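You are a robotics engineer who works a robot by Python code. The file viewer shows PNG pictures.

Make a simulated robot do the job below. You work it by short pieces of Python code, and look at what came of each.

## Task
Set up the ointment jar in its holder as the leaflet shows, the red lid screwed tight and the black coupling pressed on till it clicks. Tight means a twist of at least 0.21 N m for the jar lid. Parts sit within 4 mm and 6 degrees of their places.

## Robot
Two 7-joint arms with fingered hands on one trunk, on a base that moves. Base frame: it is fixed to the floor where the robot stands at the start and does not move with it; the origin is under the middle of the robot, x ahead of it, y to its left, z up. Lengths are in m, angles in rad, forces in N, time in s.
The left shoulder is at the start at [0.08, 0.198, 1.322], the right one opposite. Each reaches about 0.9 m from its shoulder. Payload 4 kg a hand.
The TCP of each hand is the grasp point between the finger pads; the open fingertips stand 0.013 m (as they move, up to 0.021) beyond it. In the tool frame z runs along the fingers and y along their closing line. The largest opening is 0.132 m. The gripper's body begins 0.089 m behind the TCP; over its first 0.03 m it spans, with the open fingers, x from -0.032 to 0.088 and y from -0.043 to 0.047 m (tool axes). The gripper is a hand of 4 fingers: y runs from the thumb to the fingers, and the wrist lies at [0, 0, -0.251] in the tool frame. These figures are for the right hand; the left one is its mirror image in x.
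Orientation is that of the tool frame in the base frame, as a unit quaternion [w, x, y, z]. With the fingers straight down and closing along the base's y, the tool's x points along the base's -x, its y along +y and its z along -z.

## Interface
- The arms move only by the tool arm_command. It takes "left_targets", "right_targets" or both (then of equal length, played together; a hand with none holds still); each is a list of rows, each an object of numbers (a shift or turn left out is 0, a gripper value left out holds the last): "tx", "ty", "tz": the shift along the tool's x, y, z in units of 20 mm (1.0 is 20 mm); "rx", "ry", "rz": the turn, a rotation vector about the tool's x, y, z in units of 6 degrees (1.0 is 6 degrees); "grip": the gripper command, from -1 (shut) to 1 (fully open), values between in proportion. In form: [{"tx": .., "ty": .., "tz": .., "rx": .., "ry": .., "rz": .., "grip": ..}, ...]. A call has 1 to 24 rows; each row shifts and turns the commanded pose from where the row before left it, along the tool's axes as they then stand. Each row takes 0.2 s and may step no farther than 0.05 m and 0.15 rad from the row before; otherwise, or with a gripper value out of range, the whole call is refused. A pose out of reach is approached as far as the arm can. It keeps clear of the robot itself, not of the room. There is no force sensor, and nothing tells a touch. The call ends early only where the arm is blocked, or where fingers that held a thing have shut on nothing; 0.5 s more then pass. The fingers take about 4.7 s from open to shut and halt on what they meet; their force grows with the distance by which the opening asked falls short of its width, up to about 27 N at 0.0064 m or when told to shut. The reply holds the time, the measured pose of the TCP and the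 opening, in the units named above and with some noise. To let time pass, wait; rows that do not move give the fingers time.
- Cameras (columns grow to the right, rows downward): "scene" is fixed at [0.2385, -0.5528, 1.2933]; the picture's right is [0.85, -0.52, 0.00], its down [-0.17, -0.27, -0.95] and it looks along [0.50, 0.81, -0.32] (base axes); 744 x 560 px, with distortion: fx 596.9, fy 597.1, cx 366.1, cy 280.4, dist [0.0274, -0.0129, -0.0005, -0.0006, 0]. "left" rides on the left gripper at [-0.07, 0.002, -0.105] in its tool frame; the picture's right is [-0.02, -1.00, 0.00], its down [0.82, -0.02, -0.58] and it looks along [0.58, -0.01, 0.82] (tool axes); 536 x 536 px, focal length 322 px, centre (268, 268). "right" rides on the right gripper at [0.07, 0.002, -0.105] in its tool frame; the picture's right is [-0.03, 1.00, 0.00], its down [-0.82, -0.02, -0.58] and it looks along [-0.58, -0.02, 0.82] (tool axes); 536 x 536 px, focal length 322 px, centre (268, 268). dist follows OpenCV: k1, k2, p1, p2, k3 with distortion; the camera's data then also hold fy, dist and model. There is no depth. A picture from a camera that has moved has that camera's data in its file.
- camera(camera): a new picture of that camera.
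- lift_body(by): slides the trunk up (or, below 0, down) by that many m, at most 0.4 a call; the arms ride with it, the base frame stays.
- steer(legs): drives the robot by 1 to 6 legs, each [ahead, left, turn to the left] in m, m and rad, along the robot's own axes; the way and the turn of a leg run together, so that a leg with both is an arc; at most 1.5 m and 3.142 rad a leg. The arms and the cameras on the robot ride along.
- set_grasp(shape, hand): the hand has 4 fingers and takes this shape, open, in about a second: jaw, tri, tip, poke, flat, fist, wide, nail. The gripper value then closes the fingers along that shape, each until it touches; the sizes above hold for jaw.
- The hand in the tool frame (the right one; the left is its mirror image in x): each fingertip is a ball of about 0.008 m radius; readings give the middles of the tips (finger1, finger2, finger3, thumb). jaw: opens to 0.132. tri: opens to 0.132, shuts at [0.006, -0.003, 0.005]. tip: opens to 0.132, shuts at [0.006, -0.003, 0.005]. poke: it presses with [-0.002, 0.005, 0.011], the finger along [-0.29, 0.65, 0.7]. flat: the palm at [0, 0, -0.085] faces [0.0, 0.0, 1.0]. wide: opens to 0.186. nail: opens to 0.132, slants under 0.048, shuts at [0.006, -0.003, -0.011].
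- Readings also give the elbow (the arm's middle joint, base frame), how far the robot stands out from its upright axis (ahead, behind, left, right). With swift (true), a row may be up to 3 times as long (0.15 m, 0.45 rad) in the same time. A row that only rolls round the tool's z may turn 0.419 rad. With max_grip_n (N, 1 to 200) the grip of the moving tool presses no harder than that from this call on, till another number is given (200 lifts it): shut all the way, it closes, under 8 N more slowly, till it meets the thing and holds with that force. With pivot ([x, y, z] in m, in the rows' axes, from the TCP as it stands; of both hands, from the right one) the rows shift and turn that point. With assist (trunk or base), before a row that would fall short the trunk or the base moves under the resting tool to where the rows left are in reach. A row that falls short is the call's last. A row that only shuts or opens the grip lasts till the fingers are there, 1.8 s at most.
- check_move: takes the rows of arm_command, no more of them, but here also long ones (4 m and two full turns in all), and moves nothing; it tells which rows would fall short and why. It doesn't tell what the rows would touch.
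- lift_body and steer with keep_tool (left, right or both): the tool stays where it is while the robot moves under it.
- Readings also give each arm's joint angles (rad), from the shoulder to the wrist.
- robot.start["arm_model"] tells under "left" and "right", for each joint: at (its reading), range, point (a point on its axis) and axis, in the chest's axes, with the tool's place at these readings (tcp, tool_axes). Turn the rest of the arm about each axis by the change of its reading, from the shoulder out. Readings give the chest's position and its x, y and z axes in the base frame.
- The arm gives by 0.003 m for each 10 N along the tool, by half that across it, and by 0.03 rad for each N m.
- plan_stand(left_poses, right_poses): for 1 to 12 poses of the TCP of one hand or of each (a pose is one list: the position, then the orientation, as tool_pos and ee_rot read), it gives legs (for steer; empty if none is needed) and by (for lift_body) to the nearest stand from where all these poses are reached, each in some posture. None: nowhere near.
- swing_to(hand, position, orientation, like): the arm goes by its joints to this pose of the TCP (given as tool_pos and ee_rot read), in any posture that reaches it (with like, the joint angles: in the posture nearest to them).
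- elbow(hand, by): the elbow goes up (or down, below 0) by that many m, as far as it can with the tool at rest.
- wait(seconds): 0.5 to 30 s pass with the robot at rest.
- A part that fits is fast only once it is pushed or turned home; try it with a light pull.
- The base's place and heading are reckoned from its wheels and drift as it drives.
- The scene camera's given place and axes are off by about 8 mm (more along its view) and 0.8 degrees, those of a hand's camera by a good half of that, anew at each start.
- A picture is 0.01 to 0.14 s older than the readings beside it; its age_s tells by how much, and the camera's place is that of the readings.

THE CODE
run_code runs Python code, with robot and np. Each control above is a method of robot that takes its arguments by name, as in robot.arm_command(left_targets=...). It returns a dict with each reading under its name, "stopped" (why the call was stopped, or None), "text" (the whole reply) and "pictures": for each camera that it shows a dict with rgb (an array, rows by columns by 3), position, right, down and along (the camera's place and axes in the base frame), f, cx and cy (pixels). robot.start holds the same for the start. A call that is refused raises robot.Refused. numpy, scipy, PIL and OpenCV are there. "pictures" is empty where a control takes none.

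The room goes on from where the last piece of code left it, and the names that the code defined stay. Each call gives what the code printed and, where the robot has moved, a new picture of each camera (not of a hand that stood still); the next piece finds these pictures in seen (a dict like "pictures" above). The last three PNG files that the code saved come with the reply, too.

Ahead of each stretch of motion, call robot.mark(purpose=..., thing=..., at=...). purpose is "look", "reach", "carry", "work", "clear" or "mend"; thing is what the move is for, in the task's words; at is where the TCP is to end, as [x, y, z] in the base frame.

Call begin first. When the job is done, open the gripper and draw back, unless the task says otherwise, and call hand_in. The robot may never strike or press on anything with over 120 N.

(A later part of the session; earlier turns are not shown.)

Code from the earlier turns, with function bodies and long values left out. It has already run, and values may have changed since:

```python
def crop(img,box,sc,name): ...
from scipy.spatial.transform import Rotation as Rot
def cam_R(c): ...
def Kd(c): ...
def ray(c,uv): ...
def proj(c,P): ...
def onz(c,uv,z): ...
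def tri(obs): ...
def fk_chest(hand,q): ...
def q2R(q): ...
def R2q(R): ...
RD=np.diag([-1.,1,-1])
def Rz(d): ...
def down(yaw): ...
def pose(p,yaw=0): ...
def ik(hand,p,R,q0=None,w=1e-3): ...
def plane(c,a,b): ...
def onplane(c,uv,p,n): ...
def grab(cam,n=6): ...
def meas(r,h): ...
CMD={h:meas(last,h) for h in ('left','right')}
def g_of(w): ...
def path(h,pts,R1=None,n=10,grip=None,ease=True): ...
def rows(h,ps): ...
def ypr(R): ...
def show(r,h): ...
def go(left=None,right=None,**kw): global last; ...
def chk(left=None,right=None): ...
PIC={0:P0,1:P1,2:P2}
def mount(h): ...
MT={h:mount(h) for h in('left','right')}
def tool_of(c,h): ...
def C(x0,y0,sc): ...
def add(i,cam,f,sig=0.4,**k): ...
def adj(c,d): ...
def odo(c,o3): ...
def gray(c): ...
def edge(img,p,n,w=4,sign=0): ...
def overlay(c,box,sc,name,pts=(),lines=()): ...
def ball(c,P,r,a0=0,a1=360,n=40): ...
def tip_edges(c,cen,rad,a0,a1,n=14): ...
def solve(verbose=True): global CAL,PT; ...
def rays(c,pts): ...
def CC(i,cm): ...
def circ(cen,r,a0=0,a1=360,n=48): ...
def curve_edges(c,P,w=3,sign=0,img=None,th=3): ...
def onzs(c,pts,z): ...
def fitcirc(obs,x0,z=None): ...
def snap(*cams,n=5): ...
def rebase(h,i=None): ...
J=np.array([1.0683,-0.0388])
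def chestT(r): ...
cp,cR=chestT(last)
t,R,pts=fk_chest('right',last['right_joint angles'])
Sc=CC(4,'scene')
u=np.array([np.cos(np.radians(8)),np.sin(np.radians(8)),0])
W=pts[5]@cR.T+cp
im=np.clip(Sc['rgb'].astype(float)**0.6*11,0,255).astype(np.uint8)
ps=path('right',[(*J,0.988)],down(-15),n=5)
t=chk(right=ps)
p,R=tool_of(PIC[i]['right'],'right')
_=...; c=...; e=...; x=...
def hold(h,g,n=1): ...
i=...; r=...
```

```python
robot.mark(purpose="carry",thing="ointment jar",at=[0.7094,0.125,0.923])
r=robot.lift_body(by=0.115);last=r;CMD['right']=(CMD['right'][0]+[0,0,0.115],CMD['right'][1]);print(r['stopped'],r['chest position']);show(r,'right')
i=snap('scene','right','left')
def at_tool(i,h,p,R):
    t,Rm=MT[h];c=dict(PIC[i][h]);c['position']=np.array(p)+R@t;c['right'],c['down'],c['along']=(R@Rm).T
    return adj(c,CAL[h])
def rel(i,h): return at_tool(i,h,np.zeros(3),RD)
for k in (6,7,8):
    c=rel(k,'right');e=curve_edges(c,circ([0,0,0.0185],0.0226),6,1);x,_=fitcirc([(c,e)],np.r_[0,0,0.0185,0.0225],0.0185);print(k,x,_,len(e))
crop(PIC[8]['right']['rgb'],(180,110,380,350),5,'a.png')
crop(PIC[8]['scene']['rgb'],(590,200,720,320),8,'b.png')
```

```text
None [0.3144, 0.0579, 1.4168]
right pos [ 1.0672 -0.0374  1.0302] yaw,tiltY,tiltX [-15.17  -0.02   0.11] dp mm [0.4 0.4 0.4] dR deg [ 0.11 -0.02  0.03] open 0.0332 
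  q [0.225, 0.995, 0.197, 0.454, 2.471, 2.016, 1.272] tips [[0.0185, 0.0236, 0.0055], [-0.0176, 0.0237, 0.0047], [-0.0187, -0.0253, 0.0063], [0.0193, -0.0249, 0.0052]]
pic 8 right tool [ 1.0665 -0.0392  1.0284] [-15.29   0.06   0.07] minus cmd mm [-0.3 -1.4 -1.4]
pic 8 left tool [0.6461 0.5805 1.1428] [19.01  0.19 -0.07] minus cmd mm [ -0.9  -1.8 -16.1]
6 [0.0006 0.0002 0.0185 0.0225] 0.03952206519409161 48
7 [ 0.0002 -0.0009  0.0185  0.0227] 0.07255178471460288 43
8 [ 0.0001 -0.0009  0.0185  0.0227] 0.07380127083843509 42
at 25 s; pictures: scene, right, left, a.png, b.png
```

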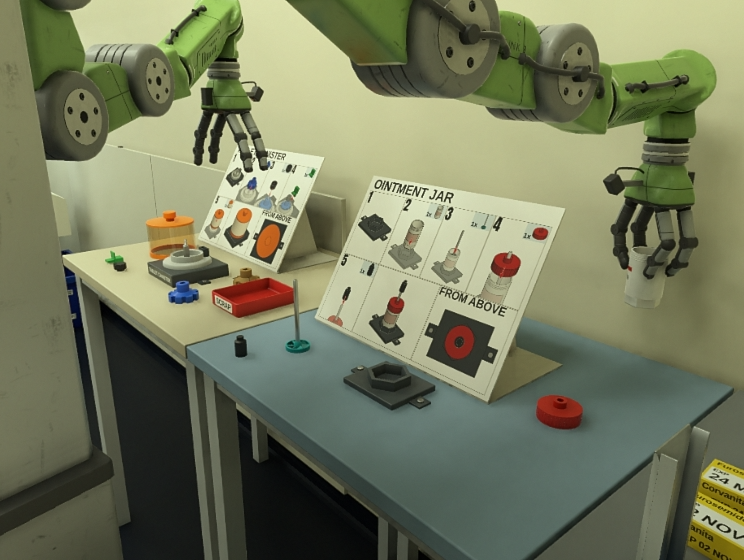

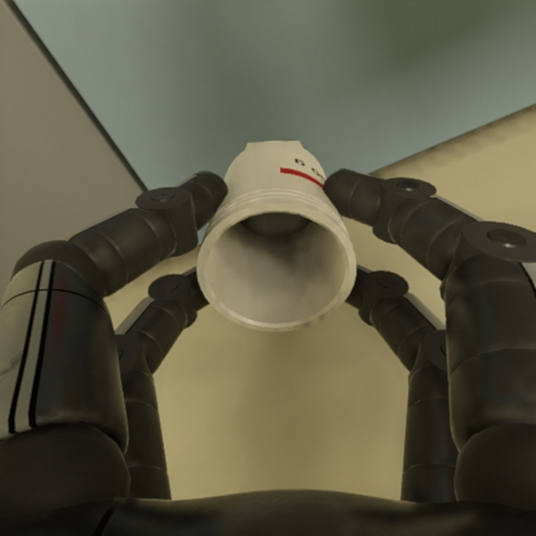

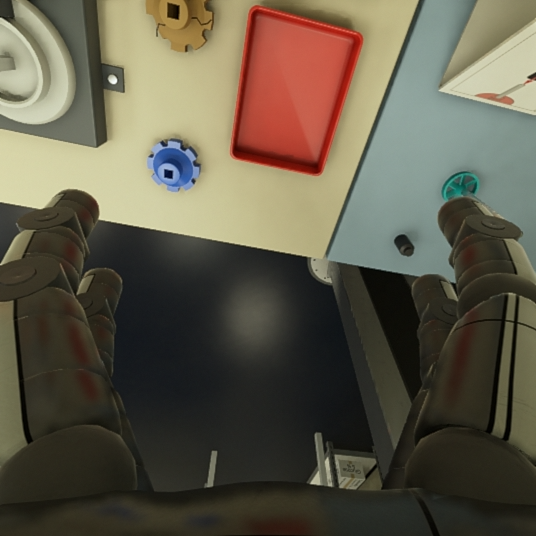

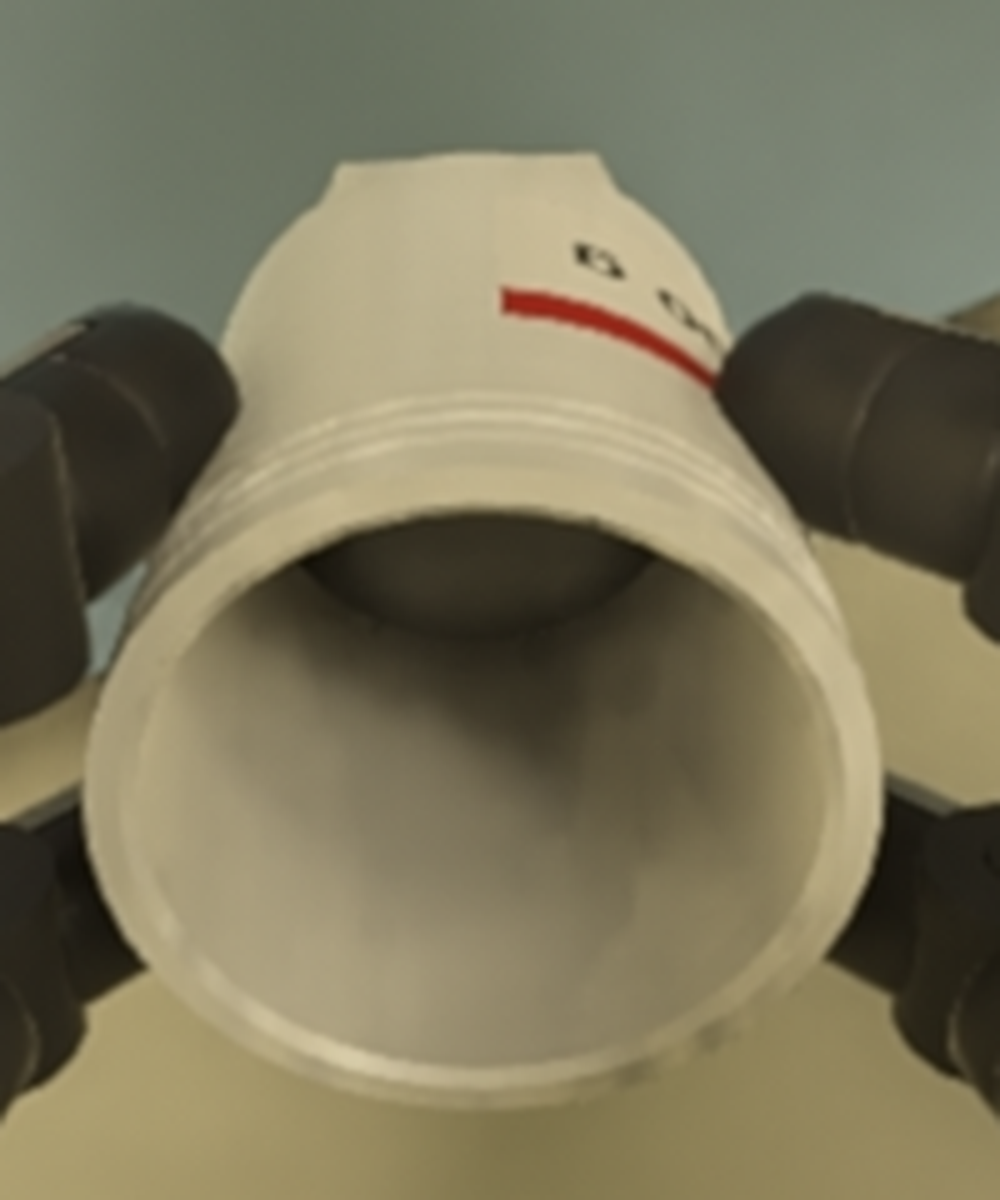

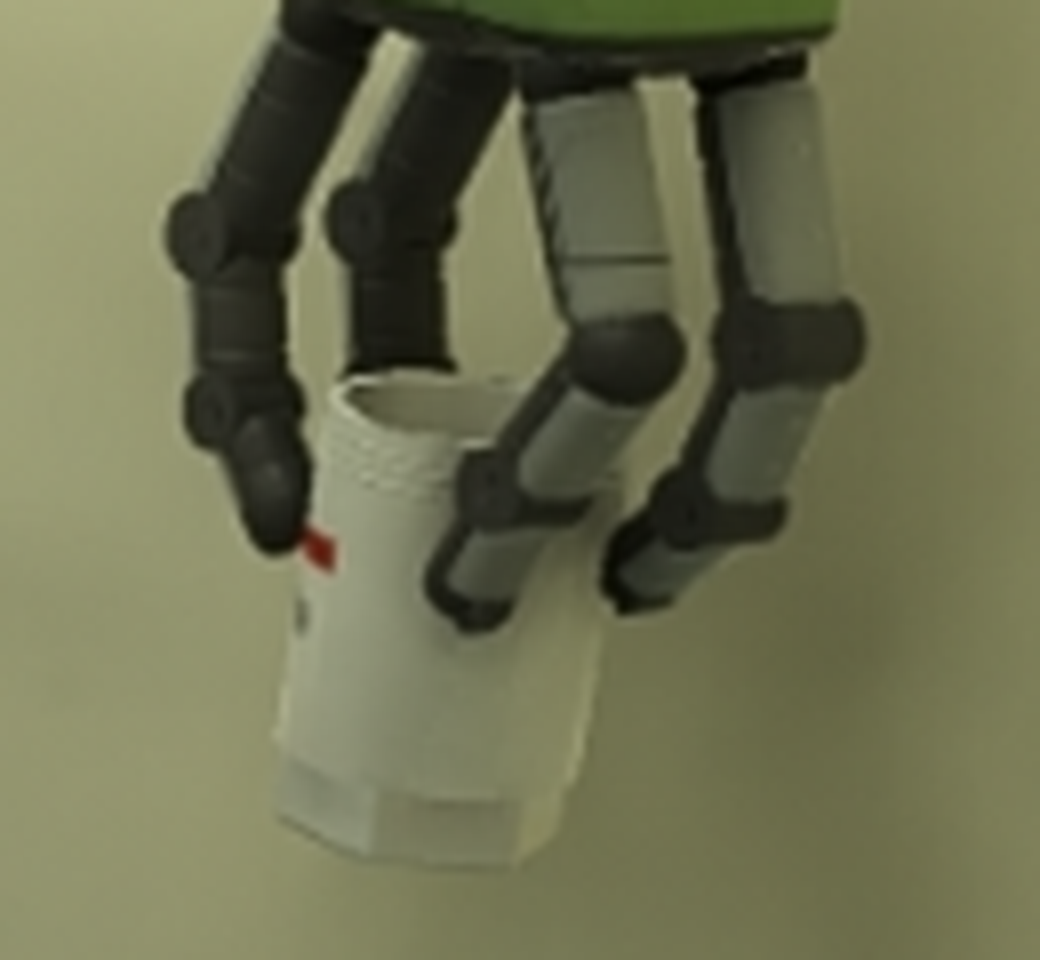

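```python
c=rel(8,'right');k=onzs(c,[C(180,110,5)(338,163),C(180,110,5)(597,152)],-0.0635);print(k,np.linalg.norm(k[1]-k[0]))
d=k[1]-k[0];hx=np.degrees(np.arctan2(d[1],d[0]))%60;print('hex rel',hx)
m=k.mean(0)+np.array([d[1],-d[0],0])*0.866;print('foot centre rel',m)
yaw=128-hx
H=np.array([0.7094,0.125,0.8749])
off=Rz(yaw)@np.array([0.0002,-0.0007,0])
T=np.r_[H[:2]-off[:2],0.946]
ps=path('right',[(0.99,-0.075,1.028),(0.86,-0.085,1.015),(0.75,-0.03,0.995),(0.713,0.09,0.97),(T[0],T[1]-0.003,0.957),T],down(yaw),n=22)
t=chk(right=ps);assert t.startswith('every') and abs(yaw-98)<3
r=go(right=ps);i=snap('scene','right')
def hexa(cen,r,a): return circ(cen,r,a,a+360,7)
c=at_tool(i,'right',*CMD['right'])
overlay(c,(130,40,420,260),4,'a.png',lines=[proj(c,hexa(H,0.028,8)),proj(c,hexa(H,0.0347,8))])
Sc=CC(i,'scene');overlay(Sc,(335,300,445,420),9,'b.png',lines=[proj(Sc,hexa(H,0.028,8))])
```

```text
[[-0.0213 -0.0134 -0.0635]
 [-0.0216  0.0125 -0.0635]] 0.02585434853742542
hex rel 30.762709497763808
foot centre rel [ 0.001  -0.0002 -0.0635]
every row is in reach
right fingertips at the last pose, as now bent (base frame): [[0.686, 0.102, 0.941], [0.681, 0.138, 0.941], [0.73, 0.145, 0.941], [0.734, 0.108, 0.941]]
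t 28.4 stopped stopped in row 14 (right hand): the arm was blocked (arm near the robot's body); the commanded pose is now the measured one chest [0.3123, 0.0579, 1.4173]
t: 28.4
left_tool_pos: [0.6475, 0.5821, 1.1426]
left_ee_rot: [-0.001, -0.165, 0.986, 0.0]
left_opening: 0.1318
left_shape: jaw
left_fingertips: [[-0.0172, 0.0742, 0.0051], [0.0181, 0.0735, 0.0049], [0.0179, -0.0735, 0.005], [-0.0183, -0.0742, 0.0048]]
left_joint angles: [0.433, -0.03, 1.625, 0.447, 1.232, -2.794, 2.37]
left_elbow: [0.4357, 0.3808, 1.289]
right_tool_pos: [0.793, -0.0657, 1.0073]
right_ee_rot: [0.001, -0.398, 0.917, -0.004]
right_opening: 0.034
right_shape: jaw
right_fingertips: [[0.0173, 0.0237, 0.0057], [-0.0176, 0.0237, 0.0047], [-0.0181, -0.0256, 0.0061], [0.0193, -0.024, 0.0048]]
right_joint angles: [0.216, -0.621, 1.386, 1.173, 2.147, 2.508, -0.122]
right_elbow: [0.492, -0.1008, 1.1836]
right joints allow a turn about the tool's z of: [3.316, -0.698]
trunk travel left (down, up): [-0.826, 0.014]
robot x, y, heading: [0.3073, 0.0545, 0.338]
stands out: [0.587, 0.275, 0.469, 0.343]
chest position: [0.3123, 0.0579, 1.4173]
chest axes: [[0.9451, 0.3267, -0.003], [-0.3267, 0.9451, 0.0002], [0.0029, 0.0008, 1.0]]
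stopped in row 14 (right hand): the arm was blocked (arm near the robot's body); the commanded pose is now the measured one
right pos [ 0.793  -0.0657  1.0073] yaw,tiltY,tiltX [46.92 -0.29 -0.37] dp mm [  84.3 -190.4   61.3] dR deg [ -0.22  -0.43 -50.31] open 0.034 
  q [0.216, -0.621, 1.386, 1.173, 2.147, 2.508, -0.122] tips [[0.0173, 0.0237, 0.0057], [-0.0176, 0.0237, 0.0047], [-0.0181, -0.0256, 0.0061], [0.0193, -0.024, 0.0048]]
pic 9 right tool [ 0.7946 -0.0646  1.0072] [46.73 -0.13 -0.23] minus cmd mm [  85.8 -189.3   61.2]
at 28 s; pictures: scene, right, a.png, b.png
```

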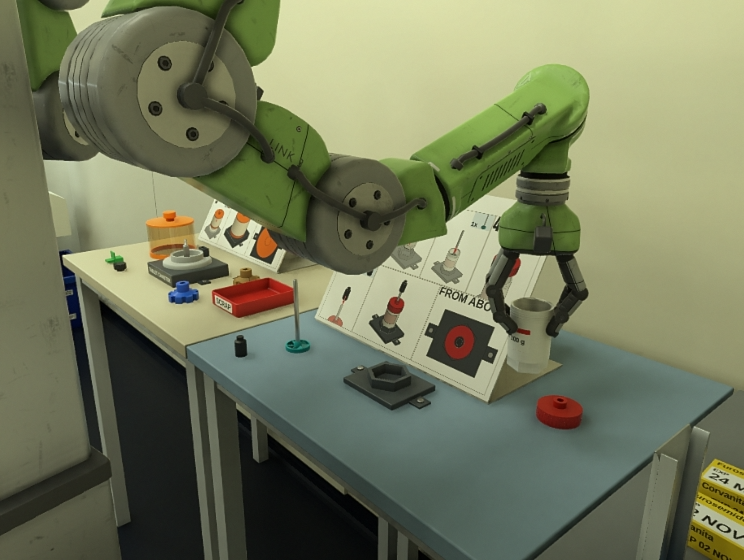

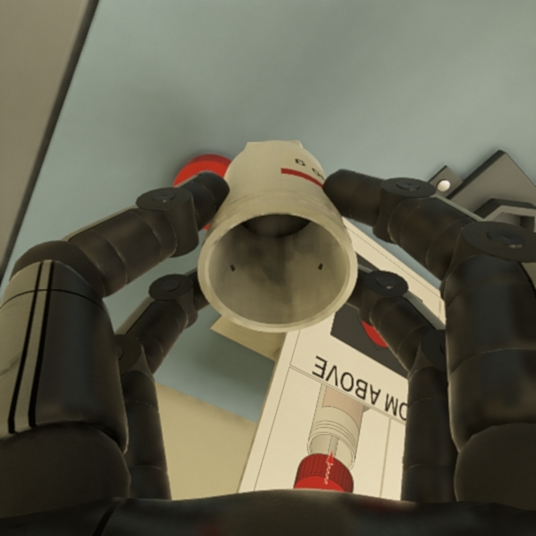

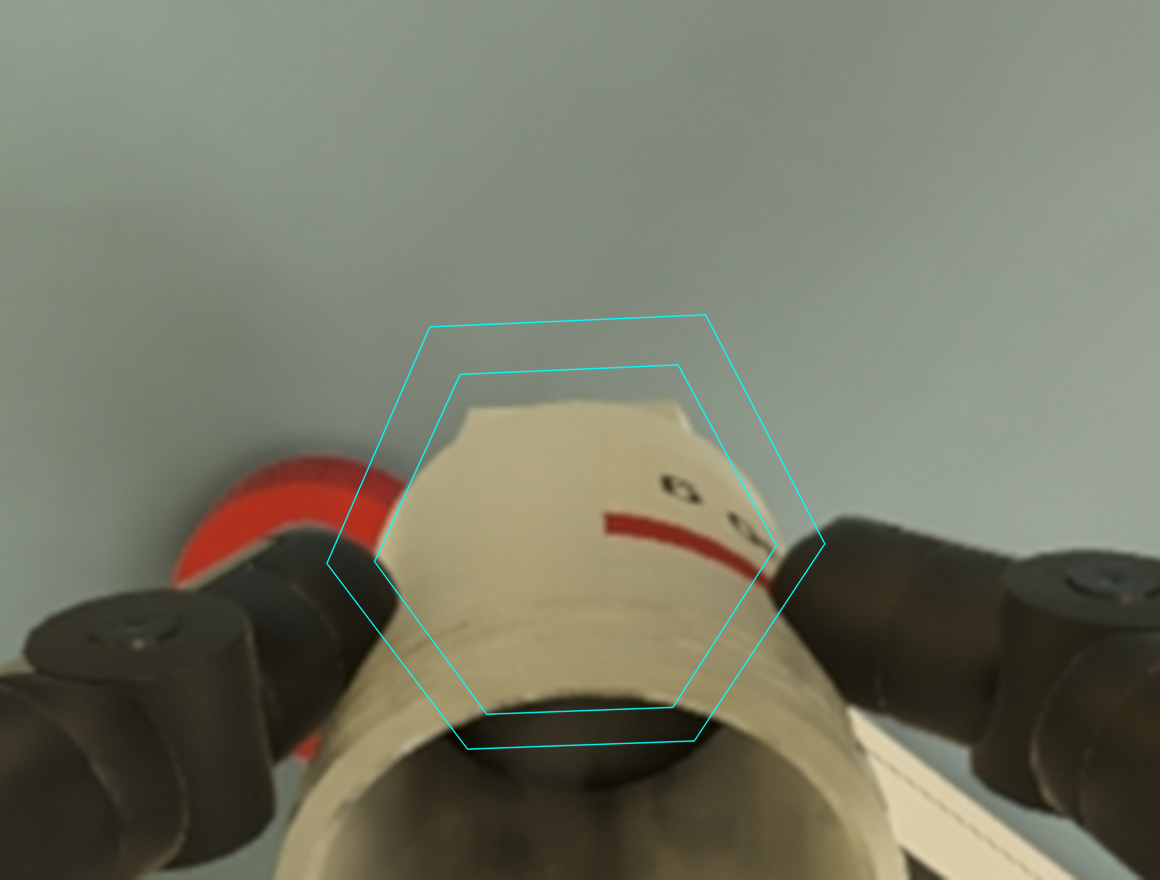

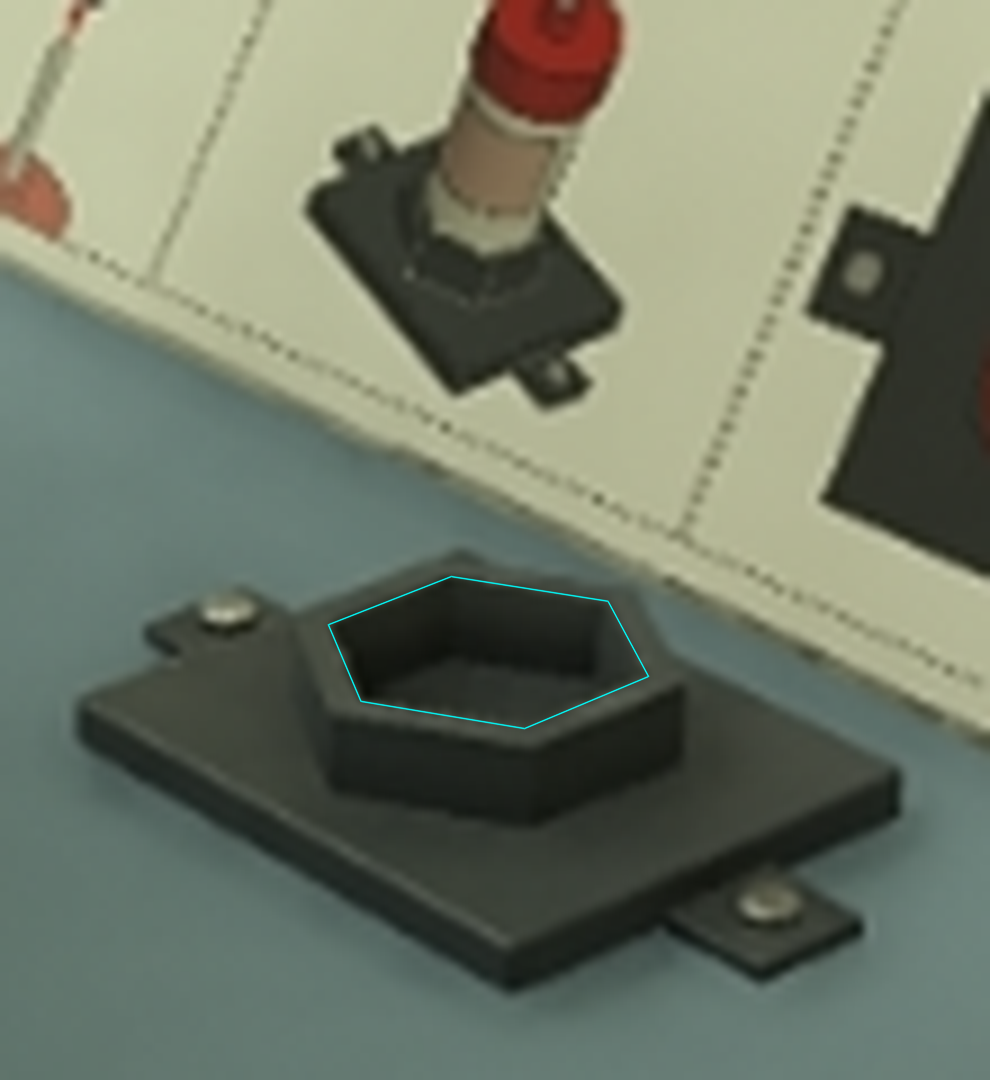

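```python
pa,Ra=meas(last,'right');pb,Rb=tool_of(PIC[9]['right'],'right')
CMD['right']=((pa+pb)/2,Rot.from_matrix([Ra,Rb]).mean().as_matrix())
SH=np.array([0.4497,-0.1042])
def arc(az,d,z): return (*(SH+d*np.array([np.cos(np.radians(az)),np.sin(np.radians(az))])),z)
ps=path('right',[arc(18,0.35,1.003),arc(30,0.35,0.99),arc(39,0.347,0.966),T],down(yaw),n=15)
t=chk(right=ps);assert t.startswith('every')
robot.mark(purpose="carry",thing="ointment jar",at=[0.7094,0.125,0.923])
r=go(right=ps);i=snap('scene','right')
c=at_tool(i,'right',*CMD['right'])
overlay(c,(130,40,420,260),4,'a.png',lines=[proj(c,hexa(H,0.028,8)),proj(c,hexa(H,0.0347,8))])
Sc=CC(i,'scene');overlay(Sc,(335,300,445,420),9,'b.png',lines=[proj(Sc,hexa(H,0.028,8))])
print(r['text'])
```

```text
every row is in reach
right fingertips at the last pose, as now bent (base frame): [[0.688, 0.104, 0.941], [0.682, 0.14, 0.941], [0.731, 0.146, 0.941], [0.734, 0.109, 0.941]]
t 32.6 stopped None chest [0.3106, 0.0576, 1.4166]
right pos [0.7082 0.1241 0.9456] yaw,tiltY,tiltX [96.81  0.17  0.15] dp mm [-0.5 -0.6 -0.4] dR deg [ 0.15  0.17 -0.43] open 0.0342 
  q [-0.387, -0.557, 1.183, 1.192, 2.313, 2.288, -0.232] tips [[0.0178, 0.0239, 0.0044], [-0.0176, 0.0237, 0.0047], [-0.0181, -0.0256, 0.0061], [0.0189, -0.0249, 0.0052]]
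pic 10 right tool [0.7079 0.1257 0.9459] [96.89  0.34  0.14] minus cmd mm [-0.8  1.  -0.1]
t: 32.6
left_tool_pos: [0.6457, 0.5814, 1.1423]
left_ee_rot: [-0.001, -0.165, 0.986, 0.0]
left_opening: 0.1318
left_shape: jaw
left_fingertips: [[-0.0172, 0.0742, 0.0051], [0.0181, 0.0735, 0.0049], [0.0179, -0.0735, 0.005], [-0.0183, -0.0742, 0.0048]]
left_joint angles: [0.433, -0.031, 1.628, 0.447, 1.234, -2.794, 2.37]
left_elbow: [0.4356, 0.3801, 1.2845]
right_tool_pos: [0.7082, 0.1241, 0.9456]
right_ee_rot: [0.0, 0.748, -0.664, -0.002]
right_opening: 0.0342
right_shape: jaw
right_fingertips: [[0.0178, 0.0239, 0.0044], [-0.0176, 0.0237, 0.0047], [-0.0181, -0.0256, 0.0061], [0.0189, -0.0249, 0.0052]]
right_joint angles: [-0.387, -0.557, 1.183, 1.192, 2.313, 2.288, -0.232]
right_elbow: [0.4785, -0.0795, 1.1571]
right joints allow a turn about the tool's z of: [3.665, -2.967]
trunk travel left (down, up): [-0.826, 0.014]
robot x, y, heading: [0.3074, 0.0545, 0.338]
stands out: [0.585, 0.275, 0.47, 0.303]
chest position: [0.3106, 0.0576, 1.4166]
chest axes: [[0.9451, 0.3268, -0.0019], [-0.3268, 0.9451, -0.0007], [0.0016, 0.0013, 1.0]]
at 33 s; pictures: scene, right, a.png, b.png
```

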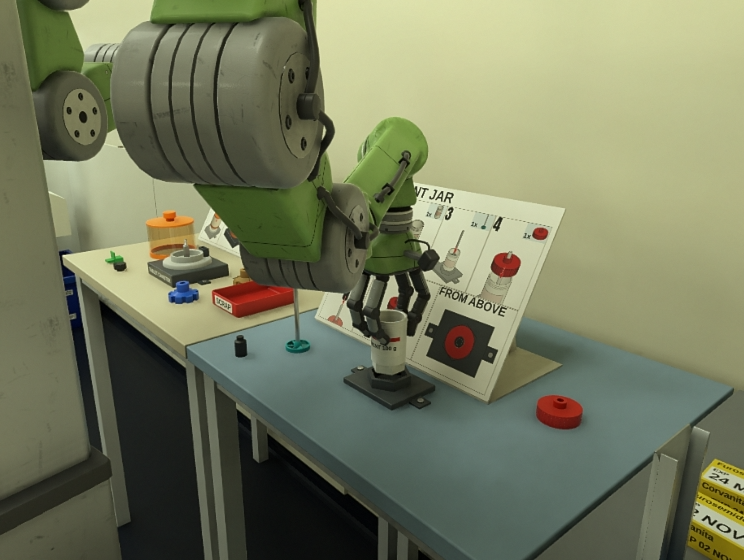

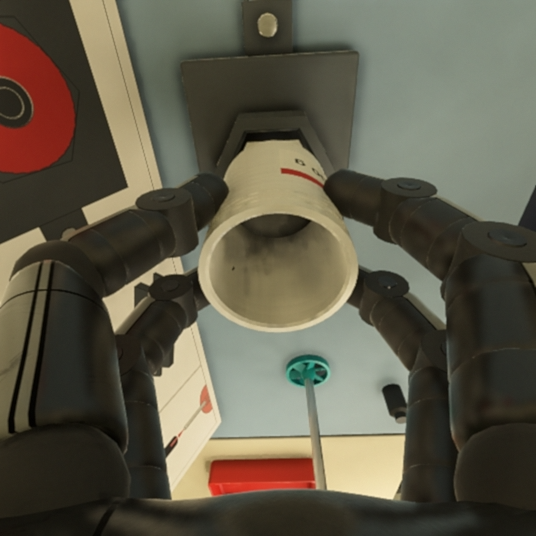

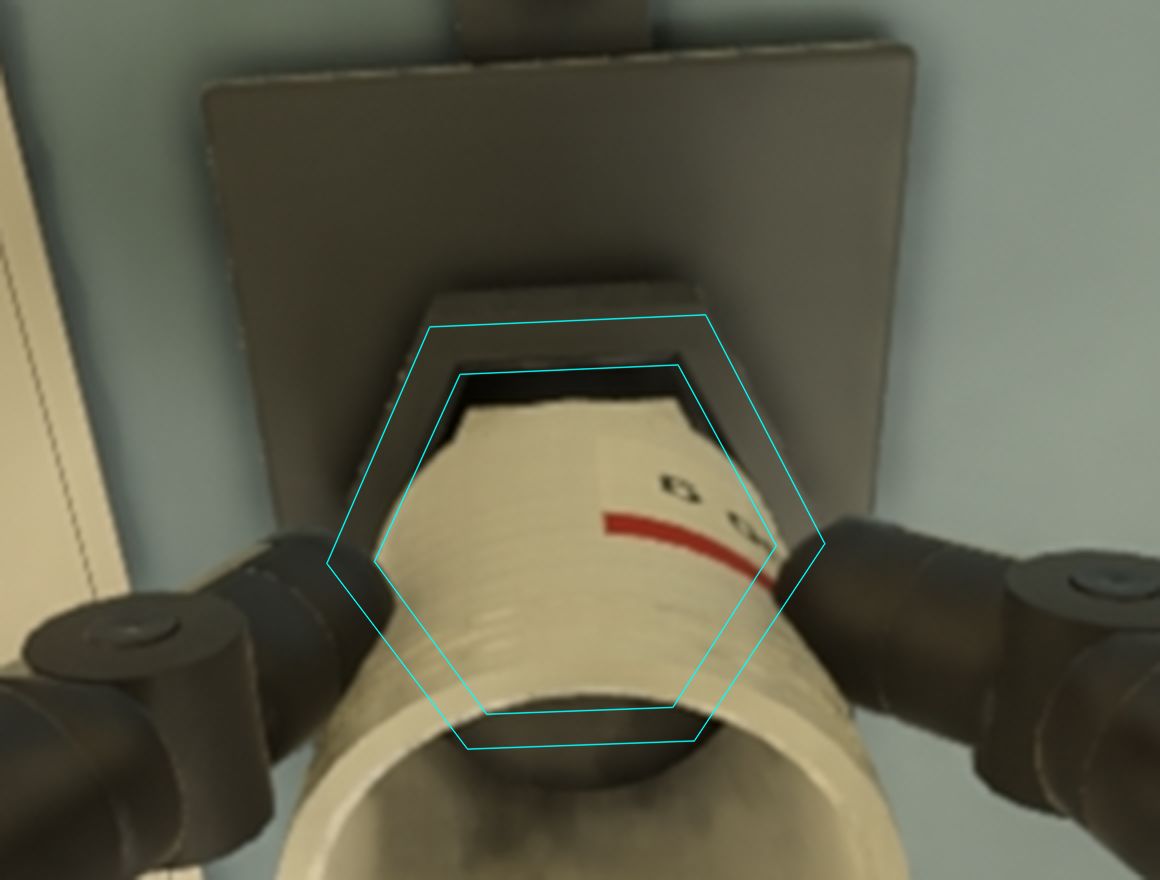

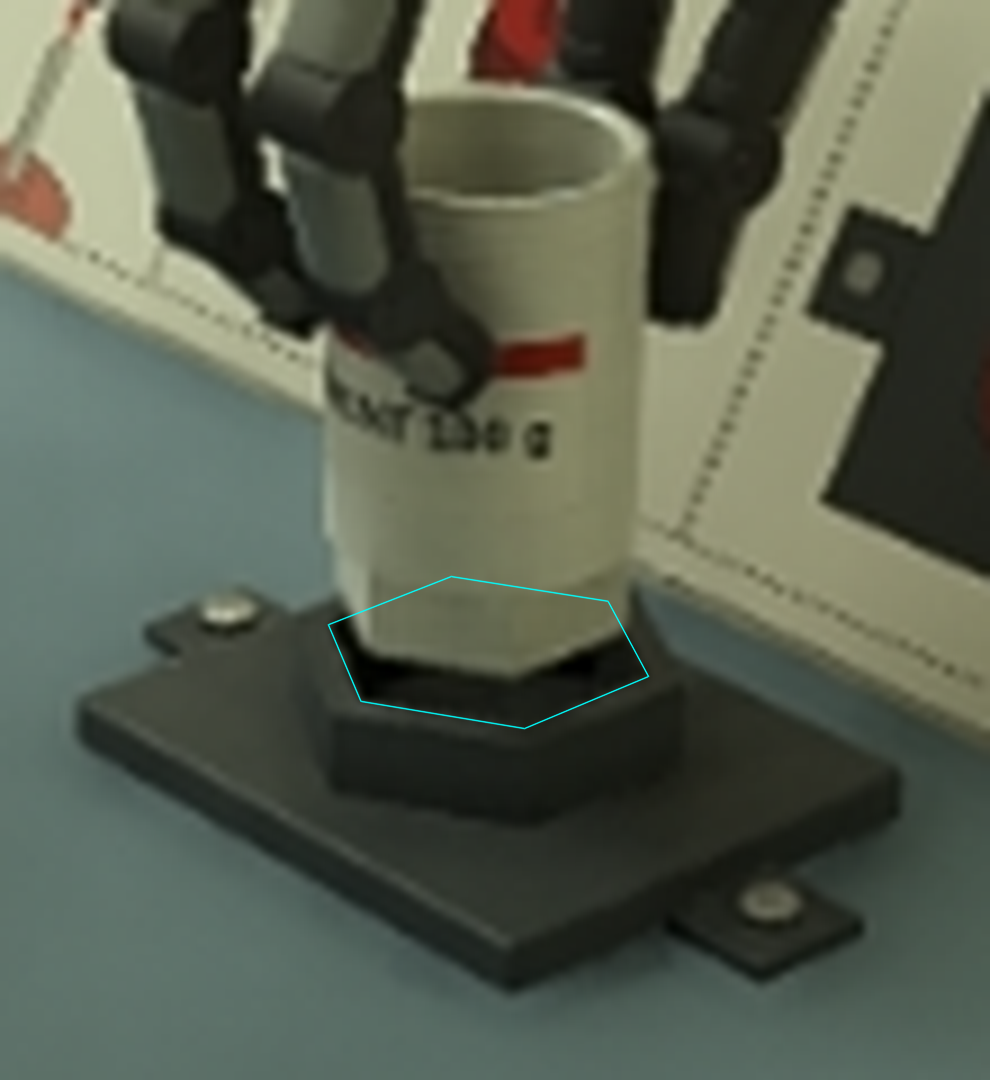

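```python
f=C(130,40,4);g=C(335,300,9)
c=at_tool(10,'right',*CMD['right']);Sc=CC(10,'scene')
zb=0.946-0.0635
a=onzs(c,[f(460,366),f(677,357)],H[2]);b=onzs(c,[f(468,405),f(677,398)],zb)
def cen2(k,r):
    d=k[1]-k[0];L=np.linalg.norm(d);return k.mean(0)+np.array([d[1],-d[0],0])/L*0.866*r,L,np.degrees(np.arctan2(d[1],d[0]))%60
print(cen2(a,0.028),cen2(b,0.0256))
k=onzs(Sc,[g(370,655),g(515,677),g(630,628)],zb);print(k,k[0]+k[2]-k[1])
print(tri([(Sc,g(515,677)),(c,f(677,398))]),tri([(Sc,g(630,628)),(c,f(468,405))]),hexa(H,0.0256,8))
overlay(Sc,(335,330,445,420),10,'b.png',lines=[proj(Sc,hexa([*H[:2],zb],0.0256,8))])
crop(PIC[10]['right']['rgb'],(190,330,430,500),5,'a.png')
crop(PIC[10]['right']['rgb'],(0,0,380,260),3.2,'c.png')
```

```text
(array([0.7096, 0.1241, 0.8749]), np.float64(0.02777120173750616), np.float64(7.9009364616759115)) (array([0.7092, 0.125 , 0.8825]), np.float64(0.026022533670395535), np.float64(7.502621807771277))
[[0.6837 0.1215 0.8825]
 [0.6993 0.1024 0.8825]
 [0.7254 0.1065 0.8825]] [0.7098 0.1256 0.8825]
(array([0.699 , 0.1014, 0.8829]), [0.0003, 0.0003]) (array([0.7247, 0.1048, 0.8833]), [0.0005, 0.0005]) [[0.7348 0.1286 0.8749]
 [0.719  0.1487 0.8749]
 [0.6936 0.1452 0.8749]
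 [0.684  0.1214 0.8749]
 [0.6998 0.1013 0.8749]
 [0.7252 0.1048 0.8749]
 [0.7348 0.1286 0.8749]]
at 33 s; pictures: b.png, a.png, c.png
```

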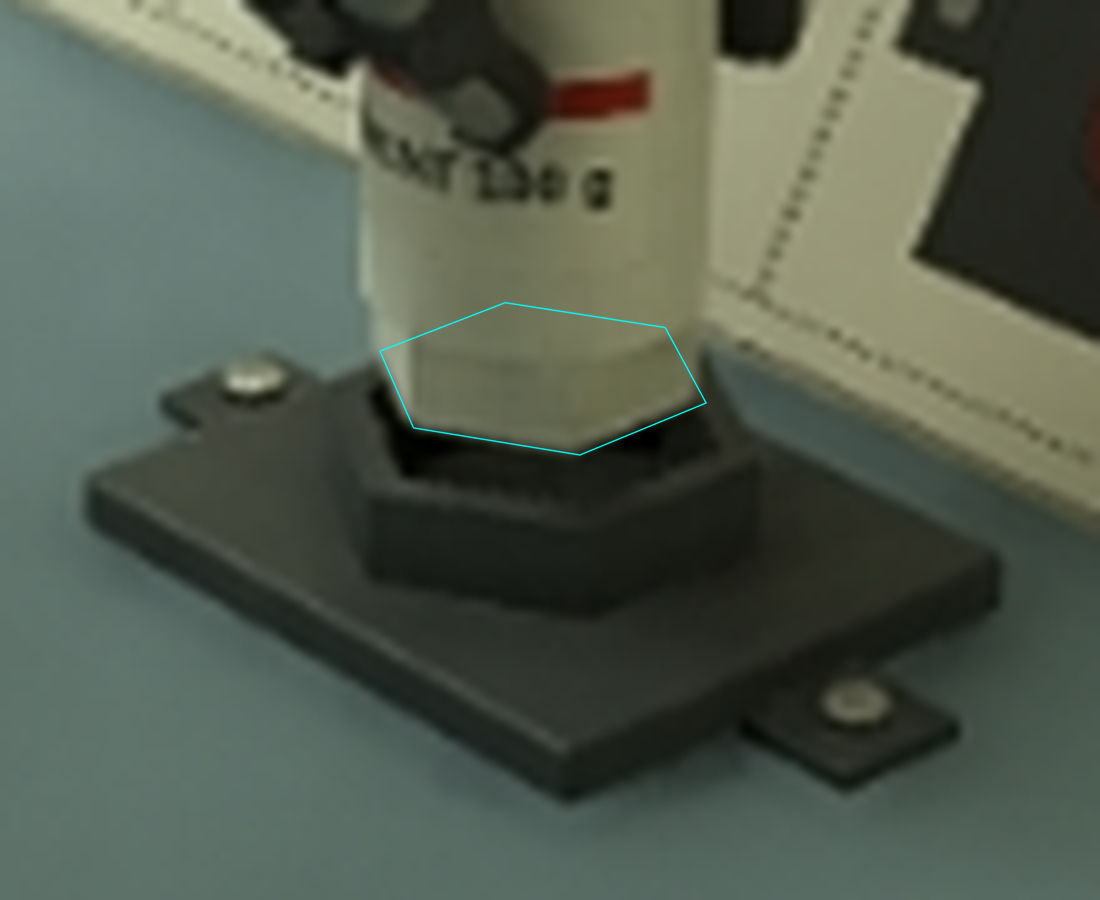

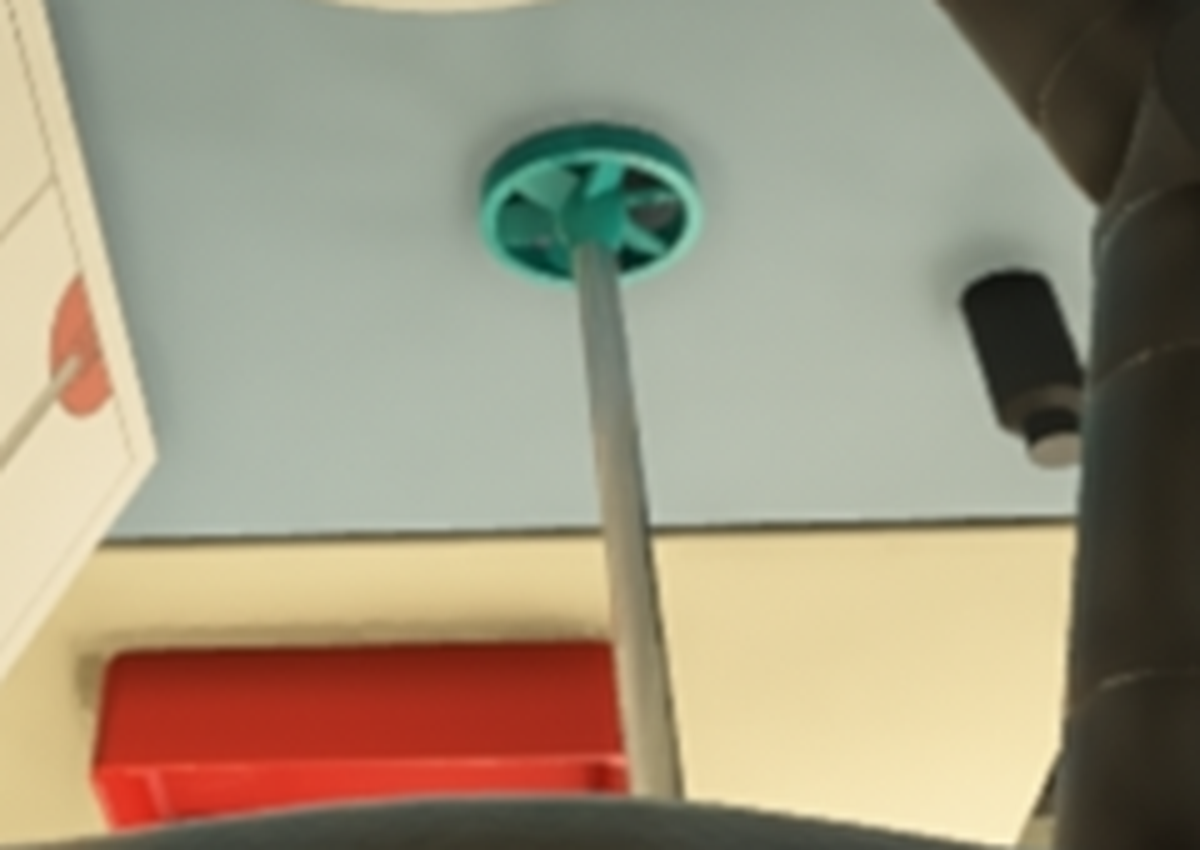

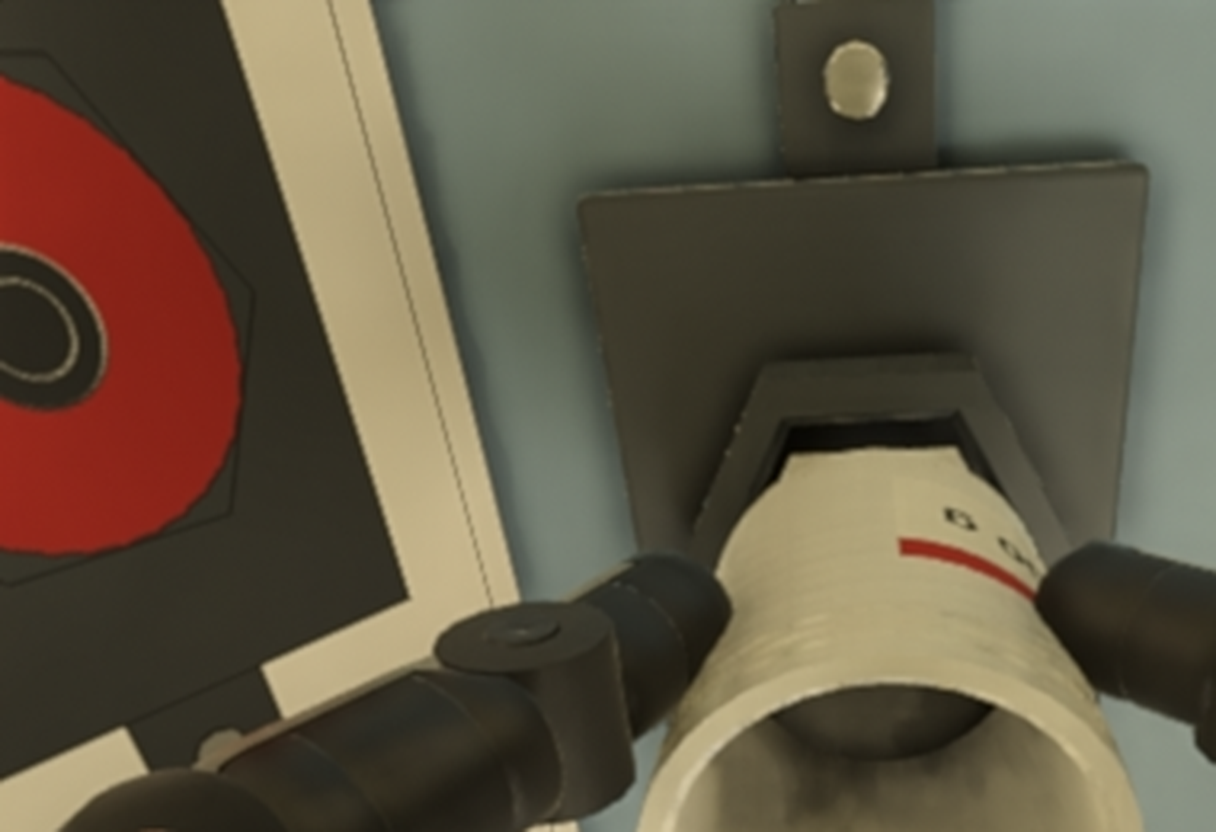

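```python
p=CMD['right'][0]+[0.0005,-0.0005,0]
ps=path('right',[p-[0,0,0.004],p-[0,0,0.0235]],down(yaw+0.4),n=7)
r=go(right=ps);i=snap('scene','right')
for k in (10,11):
    c=rel(k,'right');e=curve_edges(c,circ([0,0,0.0185],0.0226),6,1);x,_=fitcirc([(c,e)],np.r_[0,0,0.0185,0.0225],0.0185);print(k,x,_,len(e))
Sc=CC(i,'scene');overlay(Sc,(335,310,445,420),9,'b.png',lines=[proj(Sc,circ([*H[:2],0.8605+0.082],0.0265))])
crop(PIC[i]['right']['rgb'],(130,40,420,260),4,'a.png')
```

```text
t 34.5 stopped None chest [0.3104, 0.056, 1.4163]
right pos [0.7095 0.1227 0.9238] yaw,tiltY,tiltX [97.7  -0.31  0.18] dp mm [ 0.3 -1.5  1.3] dR deg [ 0.18 -0.31  0.07] open 0.0342 
  q [-0.387, -0.531, 1.107, 1.196, 2.363, 2.203, -0.192] tips [[0.0178, 0.0239, 0.0044], [-0.0176, 0.0237, 0.0047], [-0.0181, -0.0256, 0.0061], [0.0192, -0.0244, 0.0054]]
pic 11 right tool [0.7084 0.1256 0.924 ] [97.61 -0.26  0.23] minus cmd mm [-0.8  1.4  1.5]
10 [ 0.0006 -0.0005  0.0185  0.0227] 0.08423024831355486 48
11 [ 0.002  -0.0002  0.0184  0.0236] 0.2097480392114926 48
at 35 s; pictures: scene, right, b.png, a.png
```

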